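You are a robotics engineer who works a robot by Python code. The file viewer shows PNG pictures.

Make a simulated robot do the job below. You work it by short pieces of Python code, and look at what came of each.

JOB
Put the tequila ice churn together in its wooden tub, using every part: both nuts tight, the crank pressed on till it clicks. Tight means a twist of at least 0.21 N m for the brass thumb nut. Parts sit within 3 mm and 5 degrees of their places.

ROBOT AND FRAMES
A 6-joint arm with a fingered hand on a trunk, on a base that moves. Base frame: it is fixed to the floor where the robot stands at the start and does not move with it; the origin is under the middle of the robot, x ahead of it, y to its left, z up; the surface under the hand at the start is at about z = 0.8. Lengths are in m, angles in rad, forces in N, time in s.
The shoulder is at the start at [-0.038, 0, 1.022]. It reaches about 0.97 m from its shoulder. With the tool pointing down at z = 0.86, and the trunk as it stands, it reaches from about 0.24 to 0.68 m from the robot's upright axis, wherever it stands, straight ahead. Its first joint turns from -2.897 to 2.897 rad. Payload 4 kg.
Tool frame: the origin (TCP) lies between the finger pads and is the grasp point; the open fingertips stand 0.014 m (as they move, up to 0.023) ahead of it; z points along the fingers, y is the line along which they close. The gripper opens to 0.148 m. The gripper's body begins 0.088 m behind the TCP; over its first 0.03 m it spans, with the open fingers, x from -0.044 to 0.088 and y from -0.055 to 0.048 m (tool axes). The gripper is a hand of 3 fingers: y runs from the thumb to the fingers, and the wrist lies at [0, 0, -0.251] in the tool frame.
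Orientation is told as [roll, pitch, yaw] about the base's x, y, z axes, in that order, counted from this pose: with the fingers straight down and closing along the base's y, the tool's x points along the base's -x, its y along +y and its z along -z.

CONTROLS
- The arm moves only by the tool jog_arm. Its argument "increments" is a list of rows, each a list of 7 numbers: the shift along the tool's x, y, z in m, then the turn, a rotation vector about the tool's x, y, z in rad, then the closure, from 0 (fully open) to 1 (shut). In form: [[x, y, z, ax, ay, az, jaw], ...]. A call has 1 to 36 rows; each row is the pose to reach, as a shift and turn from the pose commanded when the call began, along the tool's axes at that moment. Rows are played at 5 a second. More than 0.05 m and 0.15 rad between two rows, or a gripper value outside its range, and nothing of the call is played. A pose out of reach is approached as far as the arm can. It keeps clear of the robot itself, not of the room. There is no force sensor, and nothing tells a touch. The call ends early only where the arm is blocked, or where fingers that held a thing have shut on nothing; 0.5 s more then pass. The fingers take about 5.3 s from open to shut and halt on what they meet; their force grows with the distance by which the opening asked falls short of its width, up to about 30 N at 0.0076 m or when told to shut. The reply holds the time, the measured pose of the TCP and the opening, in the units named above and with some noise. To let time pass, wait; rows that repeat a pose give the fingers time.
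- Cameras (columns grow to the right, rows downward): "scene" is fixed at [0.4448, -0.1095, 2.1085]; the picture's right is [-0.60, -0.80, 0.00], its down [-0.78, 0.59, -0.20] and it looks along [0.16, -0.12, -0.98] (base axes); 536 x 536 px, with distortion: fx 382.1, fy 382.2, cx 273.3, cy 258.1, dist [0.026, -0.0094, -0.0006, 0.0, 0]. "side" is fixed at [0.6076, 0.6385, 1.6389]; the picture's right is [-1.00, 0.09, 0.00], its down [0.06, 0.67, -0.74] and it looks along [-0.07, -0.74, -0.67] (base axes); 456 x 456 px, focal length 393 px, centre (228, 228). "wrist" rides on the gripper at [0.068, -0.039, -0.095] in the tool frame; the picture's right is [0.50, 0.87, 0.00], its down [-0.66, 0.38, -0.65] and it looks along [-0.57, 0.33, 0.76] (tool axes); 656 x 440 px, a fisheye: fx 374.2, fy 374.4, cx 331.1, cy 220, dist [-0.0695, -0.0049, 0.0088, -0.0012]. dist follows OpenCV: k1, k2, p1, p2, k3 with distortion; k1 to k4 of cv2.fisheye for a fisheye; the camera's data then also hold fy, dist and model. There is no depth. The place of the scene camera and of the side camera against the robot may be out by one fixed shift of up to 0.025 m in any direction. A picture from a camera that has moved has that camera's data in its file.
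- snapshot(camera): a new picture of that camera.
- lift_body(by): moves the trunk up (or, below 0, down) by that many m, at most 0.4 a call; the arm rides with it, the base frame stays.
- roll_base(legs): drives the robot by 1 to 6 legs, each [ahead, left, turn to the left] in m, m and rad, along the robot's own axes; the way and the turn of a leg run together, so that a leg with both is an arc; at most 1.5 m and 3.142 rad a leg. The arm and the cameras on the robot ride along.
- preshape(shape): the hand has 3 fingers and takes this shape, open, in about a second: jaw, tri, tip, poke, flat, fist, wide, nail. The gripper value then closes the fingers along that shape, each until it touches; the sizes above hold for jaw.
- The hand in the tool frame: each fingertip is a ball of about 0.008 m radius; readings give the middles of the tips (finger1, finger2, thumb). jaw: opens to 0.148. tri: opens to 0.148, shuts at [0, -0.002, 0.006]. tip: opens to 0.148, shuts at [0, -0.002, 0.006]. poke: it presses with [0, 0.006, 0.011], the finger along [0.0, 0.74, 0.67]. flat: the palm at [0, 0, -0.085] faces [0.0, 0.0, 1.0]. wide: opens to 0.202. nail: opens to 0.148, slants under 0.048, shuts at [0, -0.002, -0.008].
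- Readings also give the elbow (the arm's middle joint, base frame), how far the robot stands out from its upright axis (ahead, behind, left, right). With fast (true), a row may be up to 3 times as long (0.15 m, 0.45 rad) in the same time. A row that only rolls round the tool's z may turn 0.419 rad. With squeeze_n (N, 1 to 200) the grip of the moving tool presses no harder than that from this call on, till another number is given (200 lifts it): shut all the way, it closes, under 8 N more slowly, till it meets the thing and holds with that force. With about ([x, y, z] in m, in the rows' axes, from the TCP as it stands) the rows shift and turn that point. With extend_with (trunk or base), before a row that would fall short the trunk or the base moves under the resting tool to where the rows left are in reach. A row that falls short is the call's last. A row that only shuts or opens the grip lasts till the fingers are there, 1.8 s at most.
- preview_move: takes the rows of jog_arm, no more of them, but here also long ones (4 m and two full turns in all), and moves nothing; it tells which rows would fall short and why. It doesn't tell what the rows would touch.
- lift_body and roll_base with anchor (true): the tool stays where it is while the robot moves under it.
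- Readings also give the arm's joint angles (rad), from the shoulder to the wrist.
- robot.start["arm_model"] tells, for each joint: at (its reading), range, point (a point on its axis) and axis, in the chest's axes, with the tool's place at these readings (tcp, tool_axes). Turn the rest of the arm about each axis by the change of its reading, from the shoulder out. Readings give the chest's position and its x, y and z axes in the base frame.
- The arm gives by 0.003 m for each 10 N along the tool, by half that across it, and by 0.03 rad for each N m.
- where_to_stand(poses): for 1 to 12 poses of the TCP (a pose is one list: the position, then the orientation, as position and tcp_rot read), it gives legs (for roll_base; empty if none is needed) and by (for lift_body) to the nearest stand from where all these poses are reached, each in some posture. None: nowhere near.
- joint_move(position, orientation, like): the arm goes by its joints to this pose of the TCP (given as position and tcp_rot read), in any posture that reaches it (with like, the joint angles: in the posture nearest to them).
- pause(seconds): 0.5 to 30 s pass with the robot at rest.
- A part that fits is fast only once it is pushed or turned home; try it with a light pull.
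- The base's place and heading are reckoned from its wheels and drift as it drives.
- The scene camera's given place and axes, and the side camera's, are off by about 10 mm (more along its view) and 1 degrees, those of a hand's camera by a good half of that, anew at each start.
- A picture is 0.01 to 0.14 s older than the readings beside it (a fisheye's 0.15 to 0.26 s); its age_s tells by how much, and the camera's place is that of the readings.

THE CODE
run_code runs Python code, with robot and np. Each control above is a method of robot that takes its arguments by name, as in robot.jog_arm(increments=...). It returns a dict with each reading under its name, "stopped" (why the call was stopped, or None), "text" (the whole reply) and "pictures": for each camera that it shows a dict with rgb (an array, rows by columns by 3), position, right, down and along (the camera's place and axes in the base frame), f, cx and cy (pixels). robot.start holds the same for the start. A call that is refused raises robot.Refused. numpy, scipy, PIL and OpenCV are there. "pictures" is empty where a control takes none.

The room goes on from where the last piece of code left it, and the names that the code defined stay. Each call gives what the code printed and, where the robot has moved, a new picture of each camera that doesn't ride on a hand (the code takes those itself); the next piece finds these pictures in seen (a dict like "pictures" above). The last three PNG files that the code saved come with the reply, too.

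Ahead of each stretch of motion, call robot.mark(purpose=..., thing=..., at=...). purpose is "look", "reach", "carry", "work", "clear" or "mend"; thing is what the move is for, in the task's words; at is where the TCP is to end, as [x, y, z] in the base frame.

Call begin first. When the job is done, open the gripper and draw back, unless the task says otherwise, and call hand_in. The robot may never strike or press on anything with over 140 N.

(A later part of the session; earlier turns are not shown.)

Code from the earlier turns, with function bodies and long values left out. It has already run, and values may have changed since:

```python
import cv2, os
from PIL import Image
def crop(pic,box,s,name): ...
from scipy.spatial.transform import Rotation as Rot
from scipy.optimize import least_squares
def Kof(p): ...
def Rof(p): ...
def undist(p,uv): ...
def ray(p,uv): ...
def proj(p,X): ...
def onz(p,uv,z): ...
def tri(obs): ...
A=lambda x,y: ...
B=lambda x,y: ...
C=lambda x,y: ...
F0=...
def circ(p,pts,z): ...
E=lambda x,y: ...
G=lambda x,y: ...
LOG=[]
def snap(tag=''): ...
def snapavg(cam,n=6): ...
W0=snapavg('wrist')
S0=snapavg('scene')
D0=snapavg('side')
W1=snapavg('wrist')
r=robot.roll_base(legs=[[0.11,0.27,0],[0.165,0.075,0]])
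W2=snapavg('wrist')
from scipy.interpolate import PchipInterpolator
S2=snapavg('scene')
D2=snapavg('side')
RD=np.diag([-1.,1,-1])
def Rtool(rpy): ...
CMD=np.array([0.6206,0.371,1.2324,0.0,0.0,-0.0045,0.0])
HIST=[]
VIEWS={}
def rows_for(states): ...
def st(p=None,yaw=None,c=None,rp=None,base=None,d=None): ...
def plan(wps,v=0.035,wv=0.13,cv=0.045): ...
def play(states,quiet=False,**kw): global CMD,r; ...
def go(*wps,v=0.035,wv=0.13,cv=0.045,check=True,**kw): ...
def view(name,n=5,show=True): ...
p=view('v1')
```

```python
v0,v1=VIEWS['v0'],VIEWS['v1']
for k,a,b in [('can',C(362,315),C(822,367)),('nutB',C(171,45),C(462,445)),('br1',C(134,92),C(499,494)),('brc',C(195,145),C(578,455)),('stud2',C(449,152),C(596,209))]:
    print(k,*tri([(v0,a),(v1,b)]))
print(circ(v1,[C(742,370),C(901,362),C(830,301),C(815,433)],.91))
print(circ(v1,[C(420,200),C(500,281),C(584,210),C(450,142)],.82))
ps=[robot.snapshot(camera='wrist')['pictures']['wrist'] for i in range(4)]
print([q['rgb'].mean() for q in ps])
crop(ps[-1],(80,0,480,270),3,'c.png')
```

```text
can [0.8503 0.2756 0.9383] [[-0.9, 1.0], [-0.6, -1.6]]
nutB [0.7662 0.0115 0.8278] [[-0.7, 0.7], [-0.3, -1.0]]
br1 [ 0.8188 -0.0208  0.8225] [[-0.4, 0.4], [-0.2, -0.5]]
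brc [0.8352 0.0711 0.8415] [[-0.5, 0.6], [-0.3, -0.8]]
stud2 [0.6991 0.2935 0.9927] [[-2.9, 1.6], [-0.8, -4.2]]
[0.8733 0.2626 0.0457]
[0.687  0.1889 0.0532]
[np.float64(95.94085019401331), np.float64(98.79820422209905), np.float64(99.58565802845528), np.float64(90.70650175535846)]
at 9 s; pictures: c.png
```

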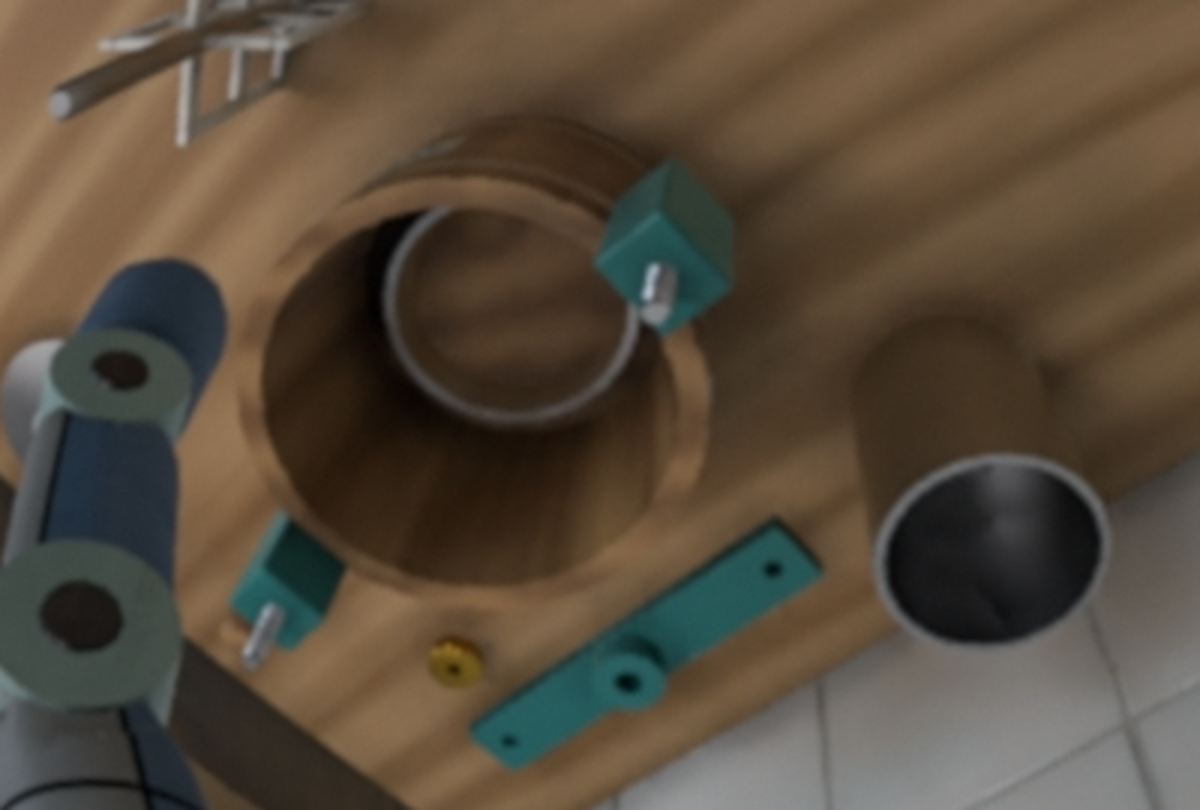

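```python
FIX={'v0':(S2,D2)}
def fixed(name): FIX[name]=(snapavg('scene',3),snapavg('side',3))
fixed('v1')
go(st([.855,.272,1.02],-1.77,c=0.1))
view('v2'); fixed('v2')
```

```text
t 11.4 cmd [ 0.855  0.272  1.02   0.     0.    -1.77   0.1  ] 
  err mm [ 2.4 -0.9  0.4] rot [-0.001, -0.003, -1.771] w 0.1323 q [0.12, 0.597, 0.0, 1.251, 0.014, 1.161, 0.07] 
  tips [[0.0643, 0.0376, 0.0059], [-0.0637, 0.0375, 0.0056], [-0.0001, -0.0757, 0.0057]] chest [0.2219, 0.3466, 1.1261] [0.2788, 0.3447, -0.007]
at 11 s; pictures: scene, side, c.png
```

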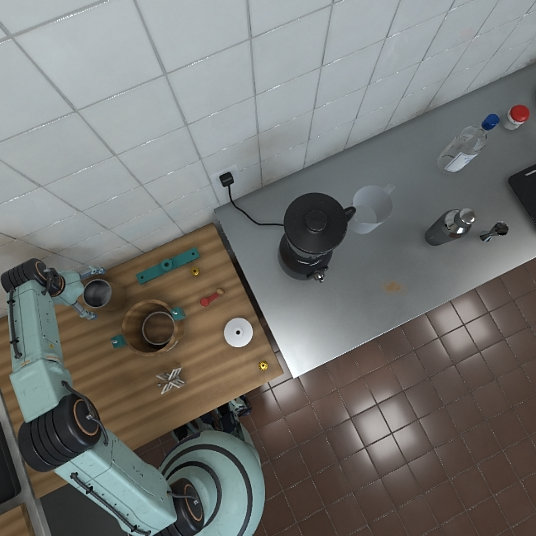

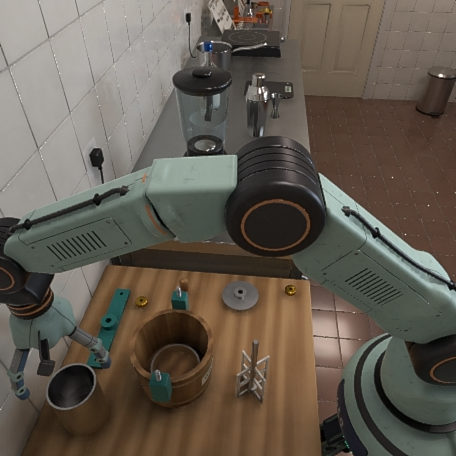

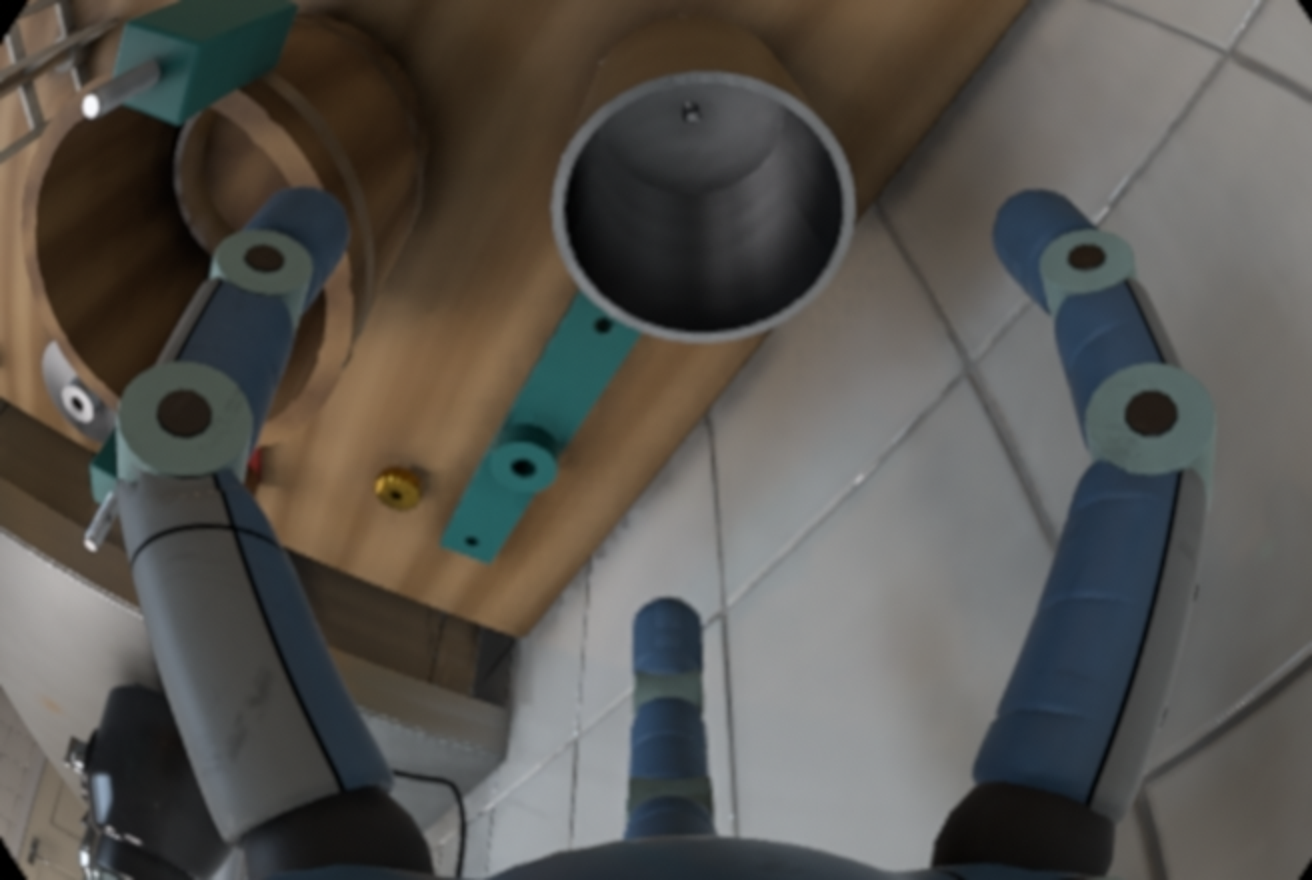

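```python
from scipy import ndimage as ndi
v2=VIEWS['v2']
W0['cmd']=np.array([0.344,0.0277,1.132,0,0,0.0005,0]); W1['cmd']=np.array([0.344,0.0277,1.232,0,0,0.0005,0])
VIEWS['W0']=W0; VIEWS['W1']=W1; VIEWS['S']=S0; VIEWS['D']=D0
def gray(p): return p['rgb'].astype(float).mean(2)
def blob(p,uv,sig=1.5,rad=3,sign=1):
    g=p['rgb'].astype(float)[:,:,1]; L=sign*ndi.gaussian_laplace(g,sig)
    xs=np.arange(-rad,rad+.01,.1); X,Y=np.meshgrid(xs+uv[0],xs+uv[1])
    V=ndi.map_coordinates(L,[Y,X],order=3); i=np.unravel_index(V.argmax(),V.shape); return (X[i],Y[i])
OBS={}  # (view,point)->(uv,sigma)
def add(vn,k,uv,sig=None,s=0.8):
    if sig: uv2=blob(VIEWS[vn],uv,sig,1.5); s=0.35
    else: uv2=uv
    OBS[(vn,k)]=(np.array(uv2,float),s)
holes={'nutA':1.2,'nutB':1.2,'lid':1.6,'br1':1.2,'brc':1.6,'br2':1.2}
for k in ['nutA','nutB','lid','br1','brc','br2','stud1','stud2','shaft','hub']:
    for vn,uv in zip(('S','D','W0'),F0[k]):
        if uv is not None: add(vn,k,uv,holes.get(k) and holes[k]*(1.5 if vn=='W0' else 1))
man={'W1':dict(nutA=(594,52),nutB=(409,426),lid=(513,208),br1=(368,451),brc=(442,508),stud1=(532,537),stud2=(721,630),shaft=(817,482),hub=(479,364),tbl=(806,709)),
'v0':dict(nutB=(171,45),br1=(134,92),brc=(195,145),stud2=(447,153),tbl=(720,535),tbr=(56,114),t1=(471,514),t2=(619,588),t3=(51,457)),
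'v1':dict(nutA=(88,209),nutB=(462,445),br1=(499,494),brc=(578,455),br2=(675,379),stud2=(596,208),stud1=(327,440),shaft=(201,69),tbl=(1266,105),tbr=(487,574),tfr=(50,207),t1=(913,482),t2=(1135,343),t3=(716,585)),
'v2':dict(nutB=(396,495),br1=(472,541),brc=(523,467),br2=(603,325),stud2=(91,105),stud1=(91,545),lid=(77,403),tbr=(521,638),t3=(970,368))}
for vn,dd in man.items():
    for k,uv in dd.items():
        if k in('t1','t2','t3'): continue
        add(vn,k,C(*uv),holes.get(k) and holes[k]*1.5)
add('S','tbr',(214,222.5),s=1.2); add('D','tbr',B(310,20),s=1.2); add('D','tfr',B(1119,85),s=1.0)
for k in ('t1','t2','t3'):
    print(k,[ (vn,(lambda d,o:o+d*((0.90-o@[.98,-.195,0])/(d@[.98,-.195,0])))(ray(VIEWS[vn],C(*dd[k])),VIEWS[vn]['position'])) for vn,dd in man.items() if k in dd])
a=np.radians(40.85)
MR=np.array([[.5,.8660254,0],[-np.cos(a)*.8660254,np.cos(a)*.5,-np.sin(a)],[-np.sin(a)*.8660254,np.sin(a)*.5,np.cos(a)]]).T
MP=np.array([.068,-.0392,-.0946])
for vn in ['W0','W1','v0','v1','v2']:
    p=VIEWS[vn]; Rt=Rtool(p['cmd'][3:6]); print(vn,Rt.T@(p['position']-p['cmd'][:3]),Rot.from_matrix(Rof(p)@(Rt@MR).T).as_rotvec())
im=np.hstack([v1['rgb'][70:150,90:170],v1['rgb'][70:150,500:580],v1['rgb'][290:370,293:373]])
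im2=np.hstack([v2['rgb'][75:155,105:185],v2['rgb'][75:155,485:565],v2['rgb'][280:360,293:373]])
crop(np.vstack([im,im2]),(0,0,240,160),6,'a.png')
```

```text
t1 [('v0', array([0.9996, 0.4082, 0.9248])), ('v1', array([0.9682, 0.2504, 0.9279]))]
t2 [('v0', array([1.0294, 0.5581, 0.919 ])), ('v1', array([1.0016, 0.4183, 0.9227]))]
t3 [('v0', array([0.9395, 0.1064, 1.0833])), ('v1', array([0.9384, 0.1008, 0.9286])), ('v2', array([0.9688, 0.2536, 0.9274]))]
W0 [ 0.0673 -0.0387 -0.0937] [ 0.0009 -0.0003 -0.0009]
W1 [ 0.0679 -0.0408 -0.0946] [-0.001   0.0008 -0.001 ]
v0 [ 0.0681 -0.0401 -0.095 ] [-0.0001 -0.0007 -0.0014]
v1 [ 0.0662 -0.0376 -0.0943] [-0.0002 -0.0019 -0.0022]
v2 [ 0.0673 -0.036  -0.0934] [-0.0031  0.0018  0.0007]
at 11 s; pictures: a.png
```

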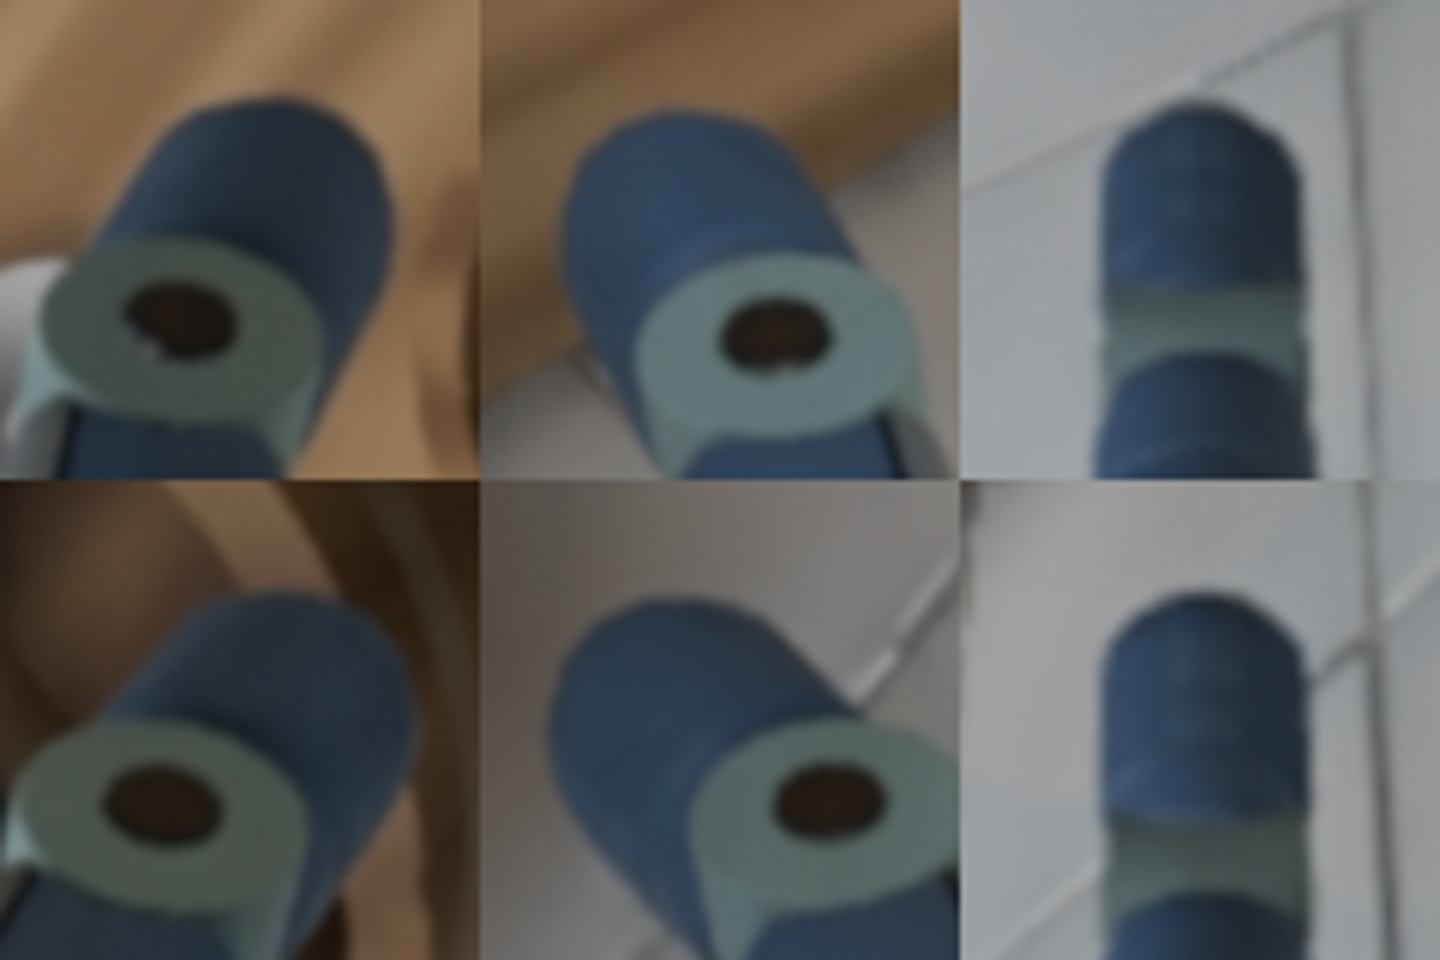

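```python
add('v1','t1',C(913,482));add('v2','t1',C(970,368));add('v0','t2',C(471,514));add('v1','t2',C(1135,343))
def toolpose(p):
    Rc=Rof(p)@MR.T; pc=p['position']-Rc@MP
    Rm=Rtool(p['cmd'][3:6]); pm=p['cmd'][:3]
    if 'read' in p: Rr=Rtool(p['read']['tcp_rot']); pr=np.array(p['read']['position'])
    else: Rr,pr=Rm,pm
    wt=p.get('wt',[.42,.42,.16])
    return wt[0]*pc+wt[1]*pr+wt[2]*pm, Rot.from_matrix([Rc,Rr,Rm]).mean(wt).as_matrix()
def edge_along(p,uv,nrm,rng=4,mode='grad',sig=0.8):
    img=p.setdefault('f32',None)
    if img is None: img=p['f32']=p['rgb'].astype(float)
    s=np.arange(-rng-2,rng+2.01,.1); X=uv[0]+s*nrm[0];Y=uv[1]+s*nrm[1]
    V=np.array([ndi.map_coordinates(img[:,:,c],[Y,X],order=1,mode='nearest') for c in range(3)])
    if mode=='grad': sc=np.linalg.norm(ndi.gaussian_filter1d(V,sig*10,axis=1,order=1),axis=0)*10
    elif mode=='up': sc=ndi.gaussian_filter1d(V.mean(0),sig*10,order=1)*17
    elif mode=='down': sc=-ndi.gaussian_filter1d(V.mean(0),sig*10,order=1)*17
    elif mode=='ridge': sc=-ndi.gaussian_filter1d(V[2],sig*15,order=2,truncate=6)*300
    else: sc=ndi.gaussian_filter1d(np.array(mode)@V,sig*10,order=1)*10
    i=20+np.argmax(sc[20:-20]); return np.array([X[i],Y[i]]),sc[i]*(20<i<len(s)-21)
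TIPE=[]
def addtip(p,idx,c,rad,a0,a1):
    pts=[edge_along(p,np.array(c)+rad*np.array([np.cos(t),-np.sin(t)]),[np.cos(t),-np.sin(t)],3.5)[0] for t in np.radians(np.linspace(a0,a1,9))]
    n=undist(p,pts); d=np.c_[n,np.ones(len(n))]; d/=np.linalg.norm(d,axis=1)[:,None]
    TIPE.append((np.array(p['read']['fingertips'][idx]),d))
addtip(v1,2,(135,107),21,-15,135);addtip(v1,0,(534,109),21,45,195);addtip(v1,1,(333,324),17,0,180)
addtip(v2,2,(153,114),21,-25,125);addtip(v2,0,(517,115),21,55,205);addtip(v2,1,(333.5,315.5),17,0,180)
CE={} # (view,circle)->edge px
CI={}  # circle init
def addcirc(vn,k,c,mode,rng=3,angs=None,cam=None,minsc=2):
    p=VIEWS[vn]; q=cam or CAM.get(vn,p); pts=[]
    for t in np.radians(np.arange(0,360,10) if angs is None else angs):
        e=np.array([np.cos(t),np.sin(t),0]); f=np.array([-np.sin(t),np.cos(t),0])
        u=proj(q,c[:3]+c[3]*e); tg=proj(q,c[:3]+c[3]*e+1e-4*f)-u; n=np.array([tg[1],-tg[0]]); n/=np.linalg.norm(n)
        if n@(proj(q,c[:3]+(c[3]+1e-4)*e)-u)<0: n=-n
        if not(3<u[0]<p['rgb'].shape[1]-4 and 3<u[1]<p['rgb'].shape[0]-4): continue
        x,sc=edge_along(p,u,n,rng,mode)
        if sc>minsc: pts.append(x)
    if k is not None: CE[(vn,k)]=np.array(pts); CI.setdefault(k,np.array(c))
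    return np.array(pts)
CAM={}; PT={}; MOUNT=np.zeros(6)
def withpose(p,pos,R):
    q={k:v for k,v in p.items()}; q['position']=pos; q['right'],q['down'],q['along']=R.T; return q
def wcam(p,m=None,e=None):
    m=MOUNT if m is None else m
    tp,tR=p['tp'] if 'tp' in p else toolpose(p)
    if e is not None: tp=tp+e[:3]; tR=Rot.from_rotvec(e[3:]).as_matrix()@tR
    return withpose(p,tp+tR@(MP+m[:3]),tR@Rot.from_rotvec(m[3:]).as_matrix()@MR)
def BA(usetips=True,verbose=True):
    global MOUNT
    vns=sorted({v for v,k in OBS}|{v for v,k in CE}); 
    pts=sorted({k for v,k in OBS if sum(kk==k for vv,kk in OBS)>1}); cs=sorted({k for v,k in CE})
    for v in vns:
        if v not in('S','D'): VIEWS[v]['tp']=toolpose(VIEWS[v])
    X0=[PT[k] if k in PT else tri([(CAM.get(v,VIEWS[v]),OBS[(v,kk)][0]) for v,kk in OBS if kk==k])[0] for k in pts]
    x0=np.r_[MOUNT,np.zeros(3),.008,np.zeros(6*len(vns)),np.ravel(X0),np.ravel([CI[k] for k in cs])]
    CN={key:np.c_[undist(VIEWS[key[0]],e),np.ones(len(e))] for key,e in CE.items()}
    def unpack(x):
        m=x[:6];od=x[6:9];i=10;cams={};pri=[m[:3]/.005,m[3:]/.01,od/[.015,.015,.02],[(x[9]-.008)/.001]]
        for v in vns:
            e=x[i:i+6];i+=6;p=VIEWS[v]
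            if v in('S','D'): cams[v]=withpose(p,p['position']+e[:3],Rot.from_rotvec(e[3:]).as_matrix()@Rof(p)); pri+=[e[:3]/.02,e[3:]/.02]
            else:
                q=wcam(p,m,e); pri+=[e[:3]/.0005,e[3:]/.001]
                if v in('W0','W1'):
                    Rz=Rot.from_rotvec([0,0,od[2]]).as_matrix(); q=withpose(p,Rz@(q['position']-[.28,.34,0])+[.28+od[0],.34+od[1],0],Rz@Rof(q))
                cams[v]=q
        P={k:x[i+3*j:i+3*j+3] for j,k in enumerate(pts)}; i+=3*len(pts)
        Cc={k:x[i+4*j:i+4*j+4] for j,k in enumerate(cs)}
        return cams,P,Cc,pri
    def res(x,rep=False):
        cams,P,Cc,out=unpack(x)
        for v in vns:
            ks=[k for vv,k in OBS if vv==v and k in P]
            if not ks: continue
            e=np.atleast_2d(proj(cams[v],[P[k] for k in ks]))-[OBS[(v,k)][0] for k in ks]
            out.append((e/np.array([OBS[(v,k)][1] for k in ks])[:,None]).ravel())
            if rep: print(v,{k:np.round(ee,1).tolist() for k,ee in zip(ks,e) if np.abs(ee).max()>.7})
        for (v,k),n in CN.items():
            d=n@Rof(cams[v]).T;o=cams[v]['position'];c=Cc[k];t=(c[2]-o[2])/d[:,2];Q=o+d*t[:,None]
            e=(np.hypot(*(Q[:,:2]-c[:2]).T)-c[3])/np.linalg.norm(c[:3]-o)*375
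            out.append(e/.8)
            if rep: print(v,k,len(e),'med',np.round(np.median(np.abs(e)),2),end='; ')
        if usetips:
            Rm=Rot.from_rotvec(x[3:6]).as_matrix()@MR
            for c,d in TIPE:
                e=np.linalg.norm(np.cross(d@Rm.T,c-MP-x[:3]),axis=1)-x[9]; out.append(e/.0008)
        return np.concatenate(out)
    s=least_squares(res,x0,loss='soft_l1',x_scale=.001,max_nfev=40)
    cams,P,Cc,_=unpack(s.x); CAM.update(cams);PT.update(P);CI.update(Cc);MOUNT=s.x[:6].copy()
    sd=np.sqrt(np.diag(np.linalg.inv(s.jac.T@s.jac)))
    if verbose:
        res(s.x,True);print('\ncost',s.cost,'mount',s.x[:10],'\nsd',sd[:10])
        for k in P: print(k,P[k],end='; ')
        print()
        for k in Cc: print(k,Cc[k])
BA(False); BA(True)
```

```text
D {'tfr': [-0.2, -0.8]}
S {'tbr': [-2.2, 0.0]}
W0 {'stud2': [-0.6, 1.5]}
W1 {'stud2': [-0.1, 1.4]}
v0 {'stud2': [0.9, -1.0], 'tbl': [-0.6, 1.1], 'tbr': [-1.1, -0.8]}
v1 {'tbl': [-0.2, -2.2]}
v2 {}

cost 27.13180190841647 mount [ 0.0062 -0.0071 -0.0008 -0.0062 -0.0011 -0.0155  0.005  -0.0009 -0.0081  0.008 ] 
sd [0.0017 0.0019 0.0049 0.0024 0.0028 0.0076 0.0033 0.0028 0.0026 0.001 ]
br1 [ 0.8298 -0.0339  0.7994]; br2 [0.8659 0.1538 0.799 ]; brc [0.847  0.0602 0.8162]; hub [0.666  0.0296 0.8063]; lid [ 0.5166 -0.0042  0.8097]; nutA [ 0.3803 -0.0082  0.8028]; nutB [ 0.7754 -0.004   0.8029]; shaft [0.5185 0.2474 0.9718]; stud1 [0.6646 0.1031 0.9727]; stud2 [0.7001 0.2909 0.9713]; t1 [0.9697 0.26   0.9242]; t2 [1.205  0.4527 0.7343]; tbl [1.0396 0.69   0.7887]; tbr [ 0.8859 -0.1517  0.7887]; tfr [ 0.3133 -0.0569  0.7743]; 
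D {'tfr': [-0.2, -0.8]}
S {'tbr': [-2.1, 0.0]}
W0 {'stud2': [-0.5, 1.8]}
W1 {'stud2': [-0.0, 1.5]}
v0 {'stud2': [0.2, -1.4], 'tbl': [-0.7, 1.5], 'tbr': [-0.9, -0.8]}
v1 {'tbl': [-0.2, -2.4]}
v2 {}

cost 37.07489933145327 mount [ 0.0041 -0.0054 -0.0082 -0.0055  0.0014 -0.0062  0.0026  0.0017 -0.0087  0.0091] 
sd [0.0004 0.0004 0.0006 0.0019 0.0022 0.0021 0.0022 0.0019 0.0026 0.0003]
br1 [ 0.8274 -0.0354  0.8061]; br2 [0.8651 0.1516 0.8058]; brc [0.8453 0.0584 0.8229]; hub [0.6643 0.0296 0.8134]; lid [ 0.515  -0.0026  0.8169]; nutA [ 0.3788 -0.0052  0.8103]; nutB [ 0.7733 -0.005   0.8097]; shaft [0.5192 0.2482 0.9794]; stud1 [0.6637 0.1029 0.9798]; stud2 [0.7008 0.29   0.9787]; t1 [0.9708 0.2561 0.9302]; t2 [1.2053 0.4472 0.7422]; tbl [1.0477 0.6891 0.7917]; tbr [ 0.8823 -0.1536  0.795 ]; tfr [ 0.3117 -0.0529  0.7821];
at 11 s; pictures: none, as the robot has not moved
```

```python
for key in list(OBS):
    if key[1] in('t2','tbl','tfr') or key==('S','tbr'): del OBS[key]
for k in ('t2','tbl','tfr'): PT.pop(k,None)
c=tri([(CAM['S'],A(136,317)),(CAM['D'],B(166,506)),(CAM['v0'],C(362,315)),(CAM['v1'],C(822,367))]); print(c)
g=tri([(CAM['S'],A(444,492)),(CAM['D'],B(582,425)),(CAM['v1'],C(502,203))]); print(g)
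for vn in ('S','D','v0','v1','v2'): addcirc(vn,'can',np.r_[c[0],.0445],'ridge',4 if vn=='v2' else 2.5)
for vn in ('S','D','v0','v1'): addcirc(vn,'ring',np.r_[g[0],.053],'ridge',2.5,minsc=8)
def overlay(vn,circs=(),pts=(),box=None,s=2,name='c.png',edges=True,cam=None,gain=1,lines=()):
    p=VIEWS[vn] if isinstance(vn,str) else vn; q=cam or (CAM[vn] if vn in CAM else wcam(p)); h,w_=p['rgb'].shape[:2]; box=box or (0,0,w_,h)
    im=np.array(Image.fromarray(np.clip(p['rgb']*float(gain),0,255).astype(np.uint8)).crop(box).resize(((box[2]-box[0])*s,(box[3]-box[1])*s),Image.BICUBIC))
    T=lambda u:tuple(np.round((np.array(u)-box[:2]+.5)*s-.5).astype(int).tolist())
    for c in circs:
        t=np.radians(np.arange(0,360,8 if c[3]>.01 else 20))
        for u in proj(q,np.array(c[:3])+c[3]*np.c_[np.cos(t),np.sin(t),0*t]): cv2.circle(im,T(u),1,(0,255,0),-1)
    for X in pts: cv2.drawMarker(im,T(proj(q,X)),(255,0,255),cv2.MARKER_CROSS,9,1)
    for a,b in lines:
        for u in proj(q,np.linspace(a,b,25)): cv2.circle(im,T(u),1,(255,255,0),-1)
    if edges and isinstance(vn,str):
        for (v,k),e in CE.items():
            if v==vn:
                for u in e: cv2.circle(im,T(u),1,(255,0,0),-1)
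    if name: Image.fromarray(im).save(name)
    return im
BA()
tc=(PT['stud1']+PT['stud2'])/2; print('mid',tc)
for z in (.90,.91,.92,.93): print(z,circ(CAM['v1'],[C(335,250),C(460,139),C(612,280),C(480,390)],z))
overlay('v2',[CI['can'],np.r_[CI['can'][:2],.80,.046],CI['ring']],[PT['stud1'],PT['stud2'],np.r_[CI['can'][:2],.81]])
overlay('v1',[CI['can'],np.r_[CI['can'][:2],.80,.046],CI['ring']],[PT['stud1'],PT['stud2']],box=(80,0,480,270),s=3,name='a.png')
```

```text
(array([0.8697, 0.2705, 0.9137]), [[0.3, 0.3], [-0.1, 0.5], [-0.7, 0.6], [-0.1, -0.0]])
(array([0.6829, 0.1978, 0.8252]), [[-0.1, -0.1], [-0.1, 0.3], [-0.7, 0.1]])
D {}
S {}
W0 {'stud2': [-0.5, 2.1]}
W1 {'stud2': [-0.0, 1.9]}
v0 {'stud2': [0.6, -1.7]}
v1 {}
v2 {}
S can 36 med 0.16; D can 36 med 0.08; v0 can 36 med 0.15; v1 can 24 med 0.12; v2 can 36 med 0.37; S ring 36 med 0.12; D ring 27 med 0.11; v0 ring 19 med 0.11; v1 ring 28 med 0.09; 
cost 56.7778998005775 mount [ 0.0041 -0.0055 -0.0082 -0.0057  0.0018 -0.006   0.0007  0.0005 -0.0079  0.0092] 
sd [0.0004 0.0004 0.0006 0.0017 0.0018 0.0021 0.0021 0.0019 0.0025 0.0003]
br1 [ 0.8275 -0.0364  0.8044]; br2 [0.8655 0.151  0.8038]; brc [0.8456 0.0576 0.8213]; hub [0.6637 0.0287 0.8119]; lid [ 0.514  -0.0036  0.8153]; nutA [ 0.3774 -0.0064  0.8083]; nutB [ 0.7732 -0.0059  0.8081]; shaft [0.5184 0.248  0.9783]; stud1 [0.6632 0.1023 0.9789]; stud2 [0.7005 0.29   0.9783]; t1 [0.9725 0.2553 0.9278]; tbr [ 0.8818 -0.1513  0.796 ]; 
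can [0.8695 0.2701 0.9174 0.0438]
ring [0.6823 0.196  0.8243 0.0525]
mid [0.6819 0.1962 0.9786]
0.9 [0.6847 0.186  0.0791]
0.91 [0.6836 0.1919 0.0769]
0.92 [0.6824 0.1978 0.0746]
0.93 [0.6813 0.2037 0.0724]
at 11 s; pictures: c.png, a.png
```

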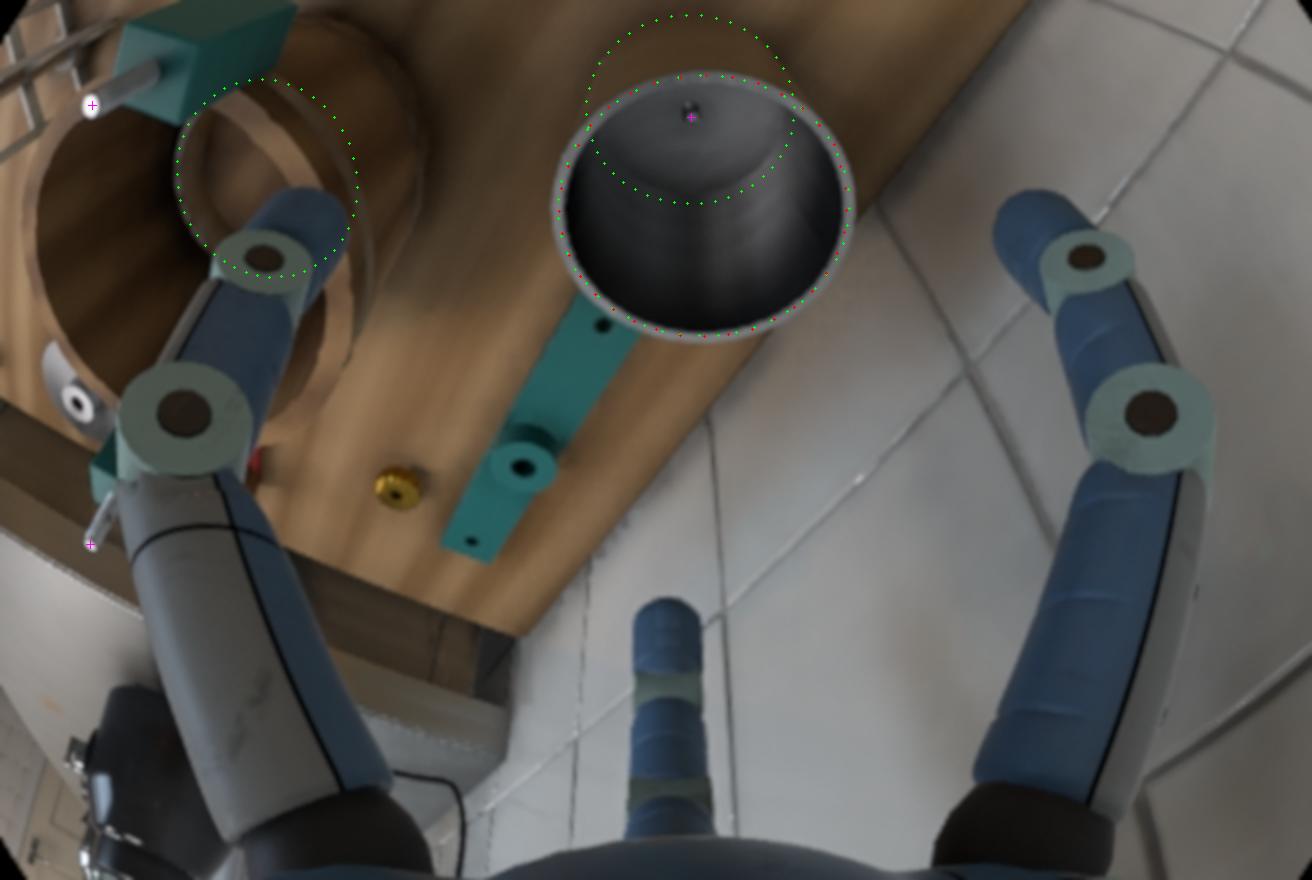

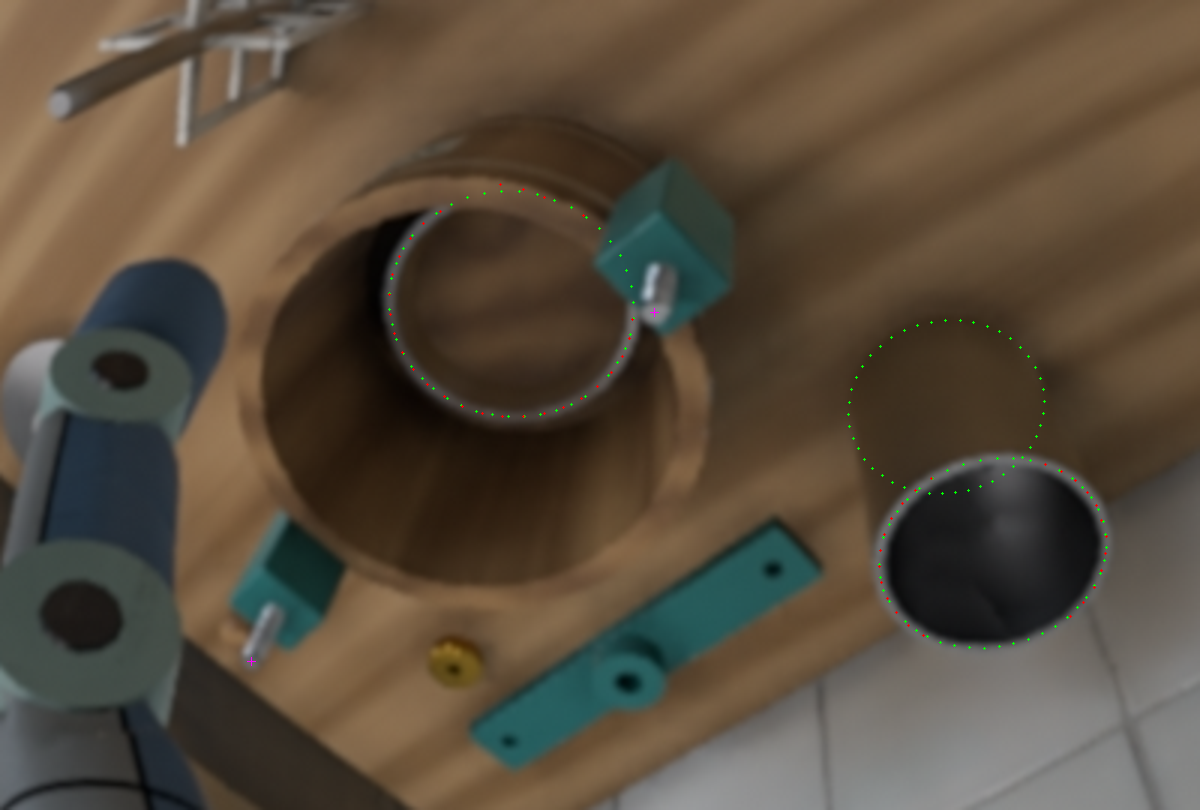

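```python
go(st([.8675,.271,.955],c=0.18),st([.8675,.271,.908],c=0.24),v=0.025)
p=view('v3'); print(toolpose(p)[0]-CMD[:3])
overlay('v3',[CI['can'],np.r_[CI['can'][:2],.797,.0455]],[PT[k] for k in('stud1','br1','brc','nutB')])
overlay('v2',[np.r_[CI['ring'][:2],z,.0505] for z in(.824,.807)],box=(70,30,170,140),s=8,name='a.png',gain=2)
```

```text
t 13.3 cmd [ 0.8675  0.271   0.908   0.      0.     -1.77    0.24  ] 
  err mm [0.5 0.  1.4] rot [0.0, -0.002, -1.767] w 0.1126 q [0.115, 0.759, 0.0, 1.29, 0.016, 0.958, 0.068] 
  tips [[0.059, 0.0323, 0.006], [-0.055, 0.0323, 0.0057], [0.0003, -0.0647, 0.006]] chest [0.222, 0.3466, 1.1261] [0.2788, 0.3447, -0.007]
[-0.0002 -0.0006  0.0006]
at 13 s; pictures: scene, side, c.png, a.png
```

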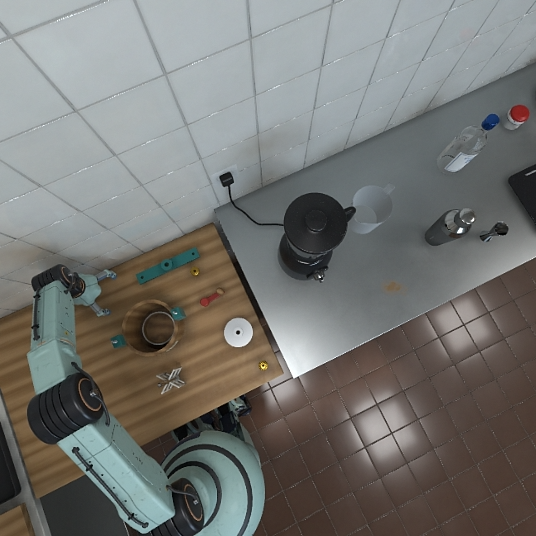

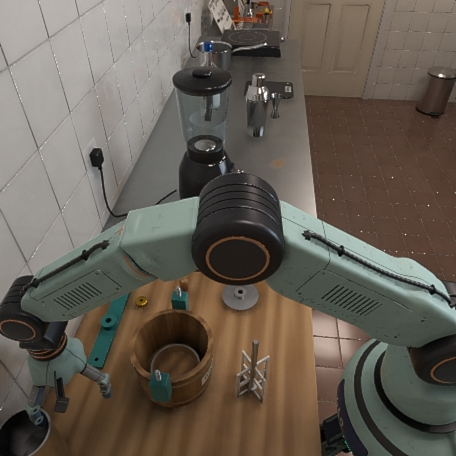

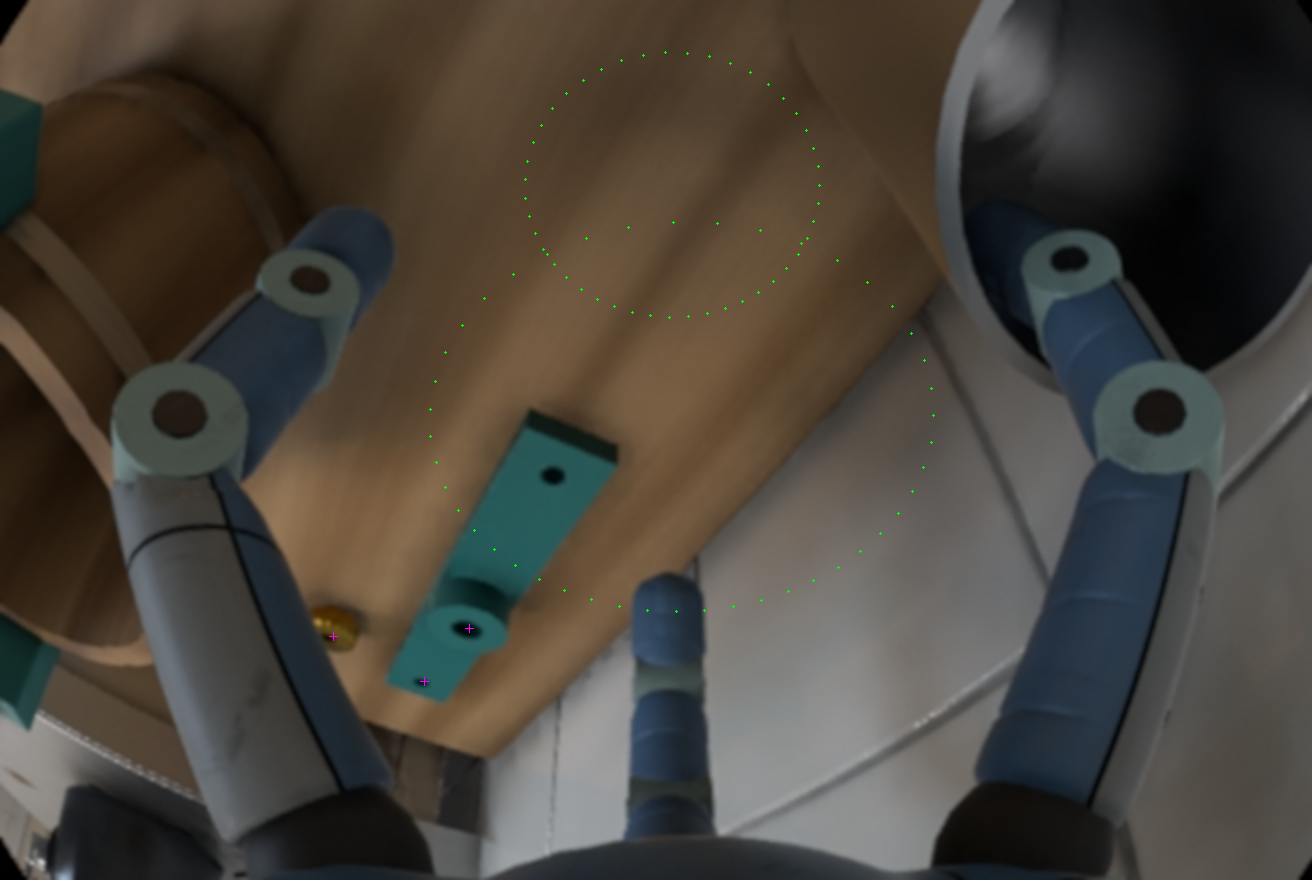

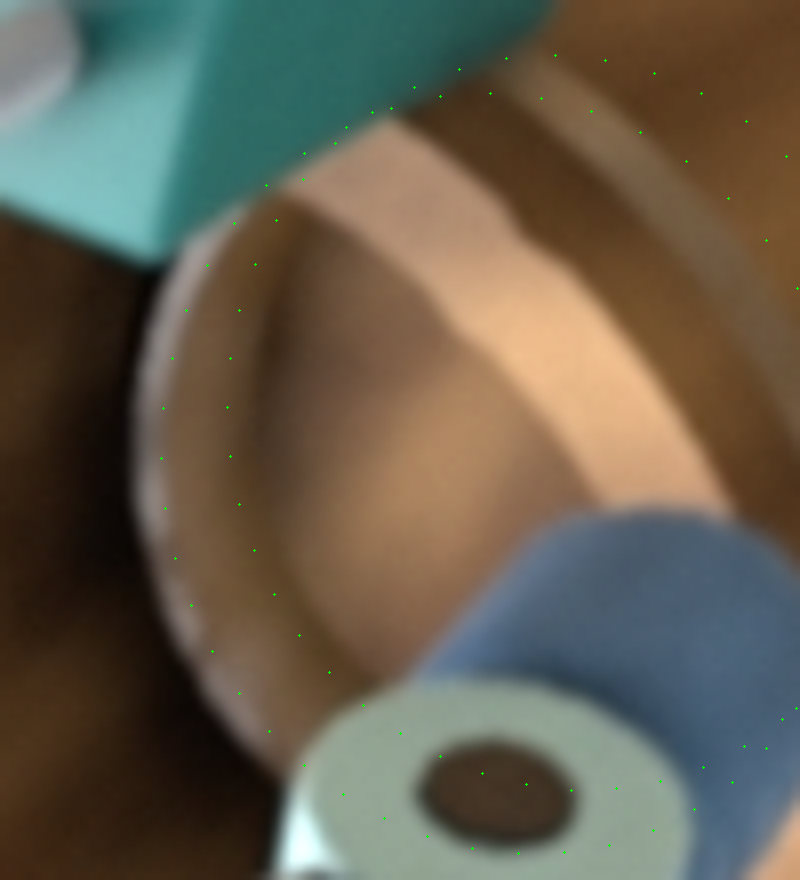

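```python
print(r['text'])
fixed('v3'); p=view('v3b',show=False); v3=VIEWS['v3b']; q=wcam(v3)
inner=[C(1013,3),C(984,60),C(966,120),C(961,180),C(967,240),C(986,295),C(1022,350),C(1215,365),C(1260,322),C(1300,275)]
for z in(.91,.9174,.925): print(z,circ(q,inner,z))
c=circ(q,inner,.9174)
Dp=FIX['v3'][1]; Dc=withpose(Dp,CAM['D']['position'],Rof(CAM['D']))
overlay(Dp,[np.r_[c[:2],.9174,.0438],np.r_[c[:2],.797,.0455]],cam=Dc,box=(0,320,140,456),s=7,name='a.png',gain=1.5)
overlay(v3,[np.r_[c[:2],.9174,.0422],np.r_[c[:2],.797,.0455]],gain=1.5)
```

```text
clock: 13.3
position: [0.868, 0.271, 0.9094]
tcp_rot: [0.0, -0.002, -1.767]
grip_width: 0.1126
shape: jaw
fingertips: [[0.059, 0.0323, 0.006], [-0.055, 0.0323, 0.0057], [0.0003, -0.0647, 0.006]]
joint angles: [0.115, 0.759, 0.0, 1.29, 0.016, 0.958, 0.068]
elbow: [0.5632, 0.3128, 1.3274]
joints allow a turn about the tool's z of: [2.793, -2.967]
trunk travel left (down, up): [-0.272, 0.045]
robot x, y, heading: [0.2788, 0.3447, -0.007]
stands out: [0.652, 0.28, 0.354, 0.26]
chest position: [0.222, 0.3466, 1.1261]
chest axes: [[0.9907, -0.0044, -0.1357], [0.0044, 1.0, 0.0], [0.1357, -0.0006, 0.9907]]
0.91 [0.9336 0.3536 0.0469]
0.9174 [0.9266 0.3533 0.0434]
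0.925 [0.9194 0.3531 0.0399]
Traceback (most recent call last):
  File "code14", line 9, in <module>
    overlay(v3,[np.r_[c[:2],.9174,.0422],np.r_[c[:2],.797,.0455]],gain=1.5)
    ~~~~~~~^^^^^^^^^^^^^^^^^^^^^^^^^^^^^^^^^^^^^^^^^^^^^^^^^^^^^^^^^^^^^^^^
  File "code12", line 10, in overlay
    p=VIEWS[vn] if isinstance(vn,str) else vn; q=cam or (CAM[vn] if vn in CAM else wcam(p)); h,w_=p['rgb'].shape[:2]; box=box or (0,0,w_,h)
                                                                    ^^^^^^^^^
TypeError: unhashable type: 'dict'
at 13 s; pictures: a.png
```

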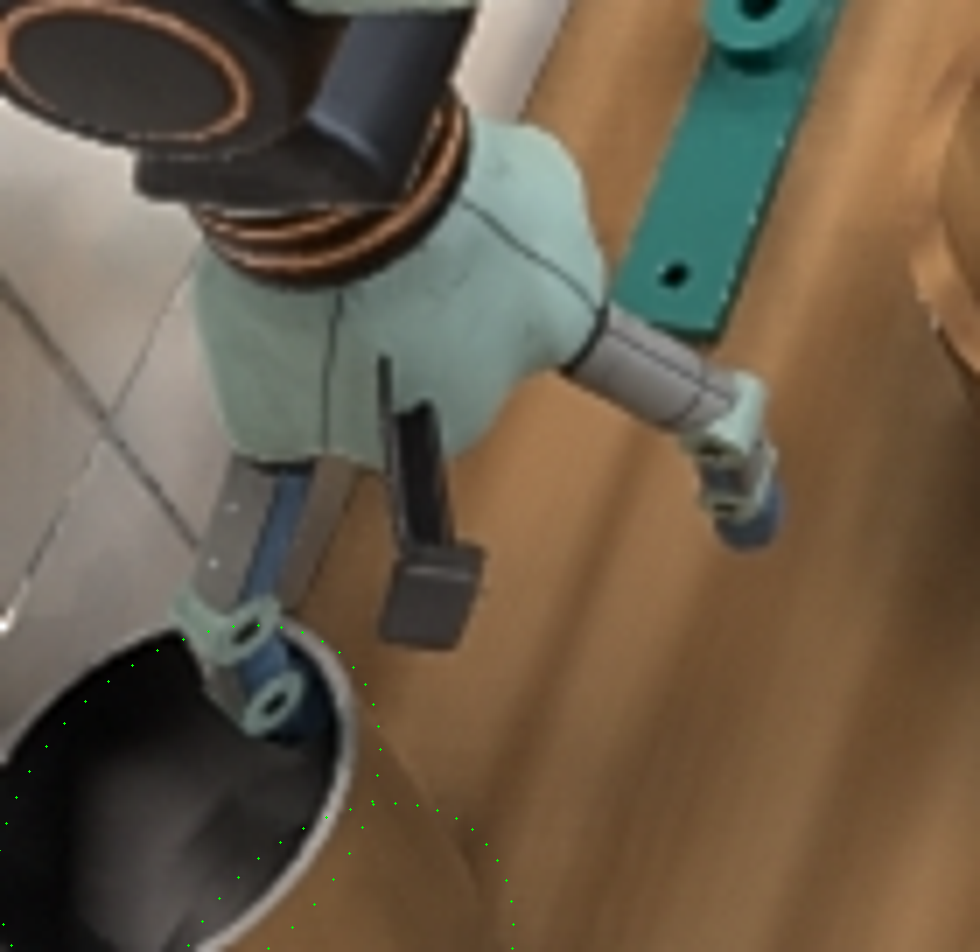

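```python
H=lambda x,y:((x+.5)/7-.5,320+(y+.5)/7-.5)
sidepts=[H(60,682),H(120,644),H(300,629),H(335,668),H(348,730),H(333,800),H(295,862),H(240,920)]
def ringpts(c,n,rad,N=720):
    n=n/np.linalg.norm(n); a=np.cross(n,[0,1,0]);a/=np.linalg.norm(a);b=np.cross(n,a);t=np.linspace(0,2*np.pi,N)
    return c+rad*(np.outer(np.cos(t),a)+np.outer(np.sin(t),b))
def rad_res(cam,px,c,n,rad):
    d=np.atleast_2d(ray(cam,px));o=cam['position'];t=((c-o)@n)/(d@n);return np.linalg.norm(o+d*t[:,None]-c,axis=1)-rad
def cyl_res(cam,px,c,n,rad):
    d=np.atleast_2d(ray(cam,px));m=np.cross(d,n);m/=np.linalg.norm(m,axis=1)[:,None];return np.abs(m@(c-cam['position']))-rad
def f(x):
    n=np.array([x[3],x[4],1.]);n/=np.linalg.norm(n)
    return np.r_[rad_res(q,inner,x[:3],n,.0422)*2,rad_res(Dc,sidepts,x[:3],n,.0438),rad_res(q,[C(787,5),C(788,35)],x[:3]-.12*n,n,.0455),cyl_res(q,[C(820,100),C(880,180),C(935,262)],x[:3],n,.0455)]*1e3
s=least_squares(f,[.926,.353,.92,0,0]);print(s.x,np.round(s.fun,1))
n=np.array([s.x[3],s.x[4],1.]);n/=np.linalg.norm(n);print('foot',s.x[:3]-.12*n,'wall gap',.903-s.x[:2]@[.98,-.195]-.0455)
im=overlay('v3b',pts=list(ringpts(s.x[:3],n,.0422,30))+list(ringpts(s.x[:3]-.12*n,n,.0455,30)),gain=1.7,box=(330,0,656,240),s=4)
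im=overlay(Dp,pts=list(ringpts(s.x[:3],n,.0438,30))+list(ringpts(s.x[:3]-.12*n,n,.0455,30)),cam=Dc,box=(0,370,110,456),s=9,name='a.png',gain=1.7)
tp,tR=toolpose(v3); print('tips',[tp+tR@t for t in r['fingertips']])
```

```text
[ 0.9278  0.3499  0.9176  0.0115 -0.0131] [ 7.2  5.1  3.6  1.7 -0.1 -2.  -2.7 -1.  -2.9  2.7  6.9  4.2 -2.2 -4.7 -6.9 -7.7 -8.  -6.3  3.1  2.6 -0.4 -0.5 -0.4]
foot [0.9264 0.3514 0.7976] wall gap 0.01652286698440618
tips [array([0.9105, 0.322 , 0.9025]), array([0.8883, 0.2102, 0.903 ]), array([0.8039, 0.2834, 0.9026])]
at 13 s; pictures: c.png, a.png
```

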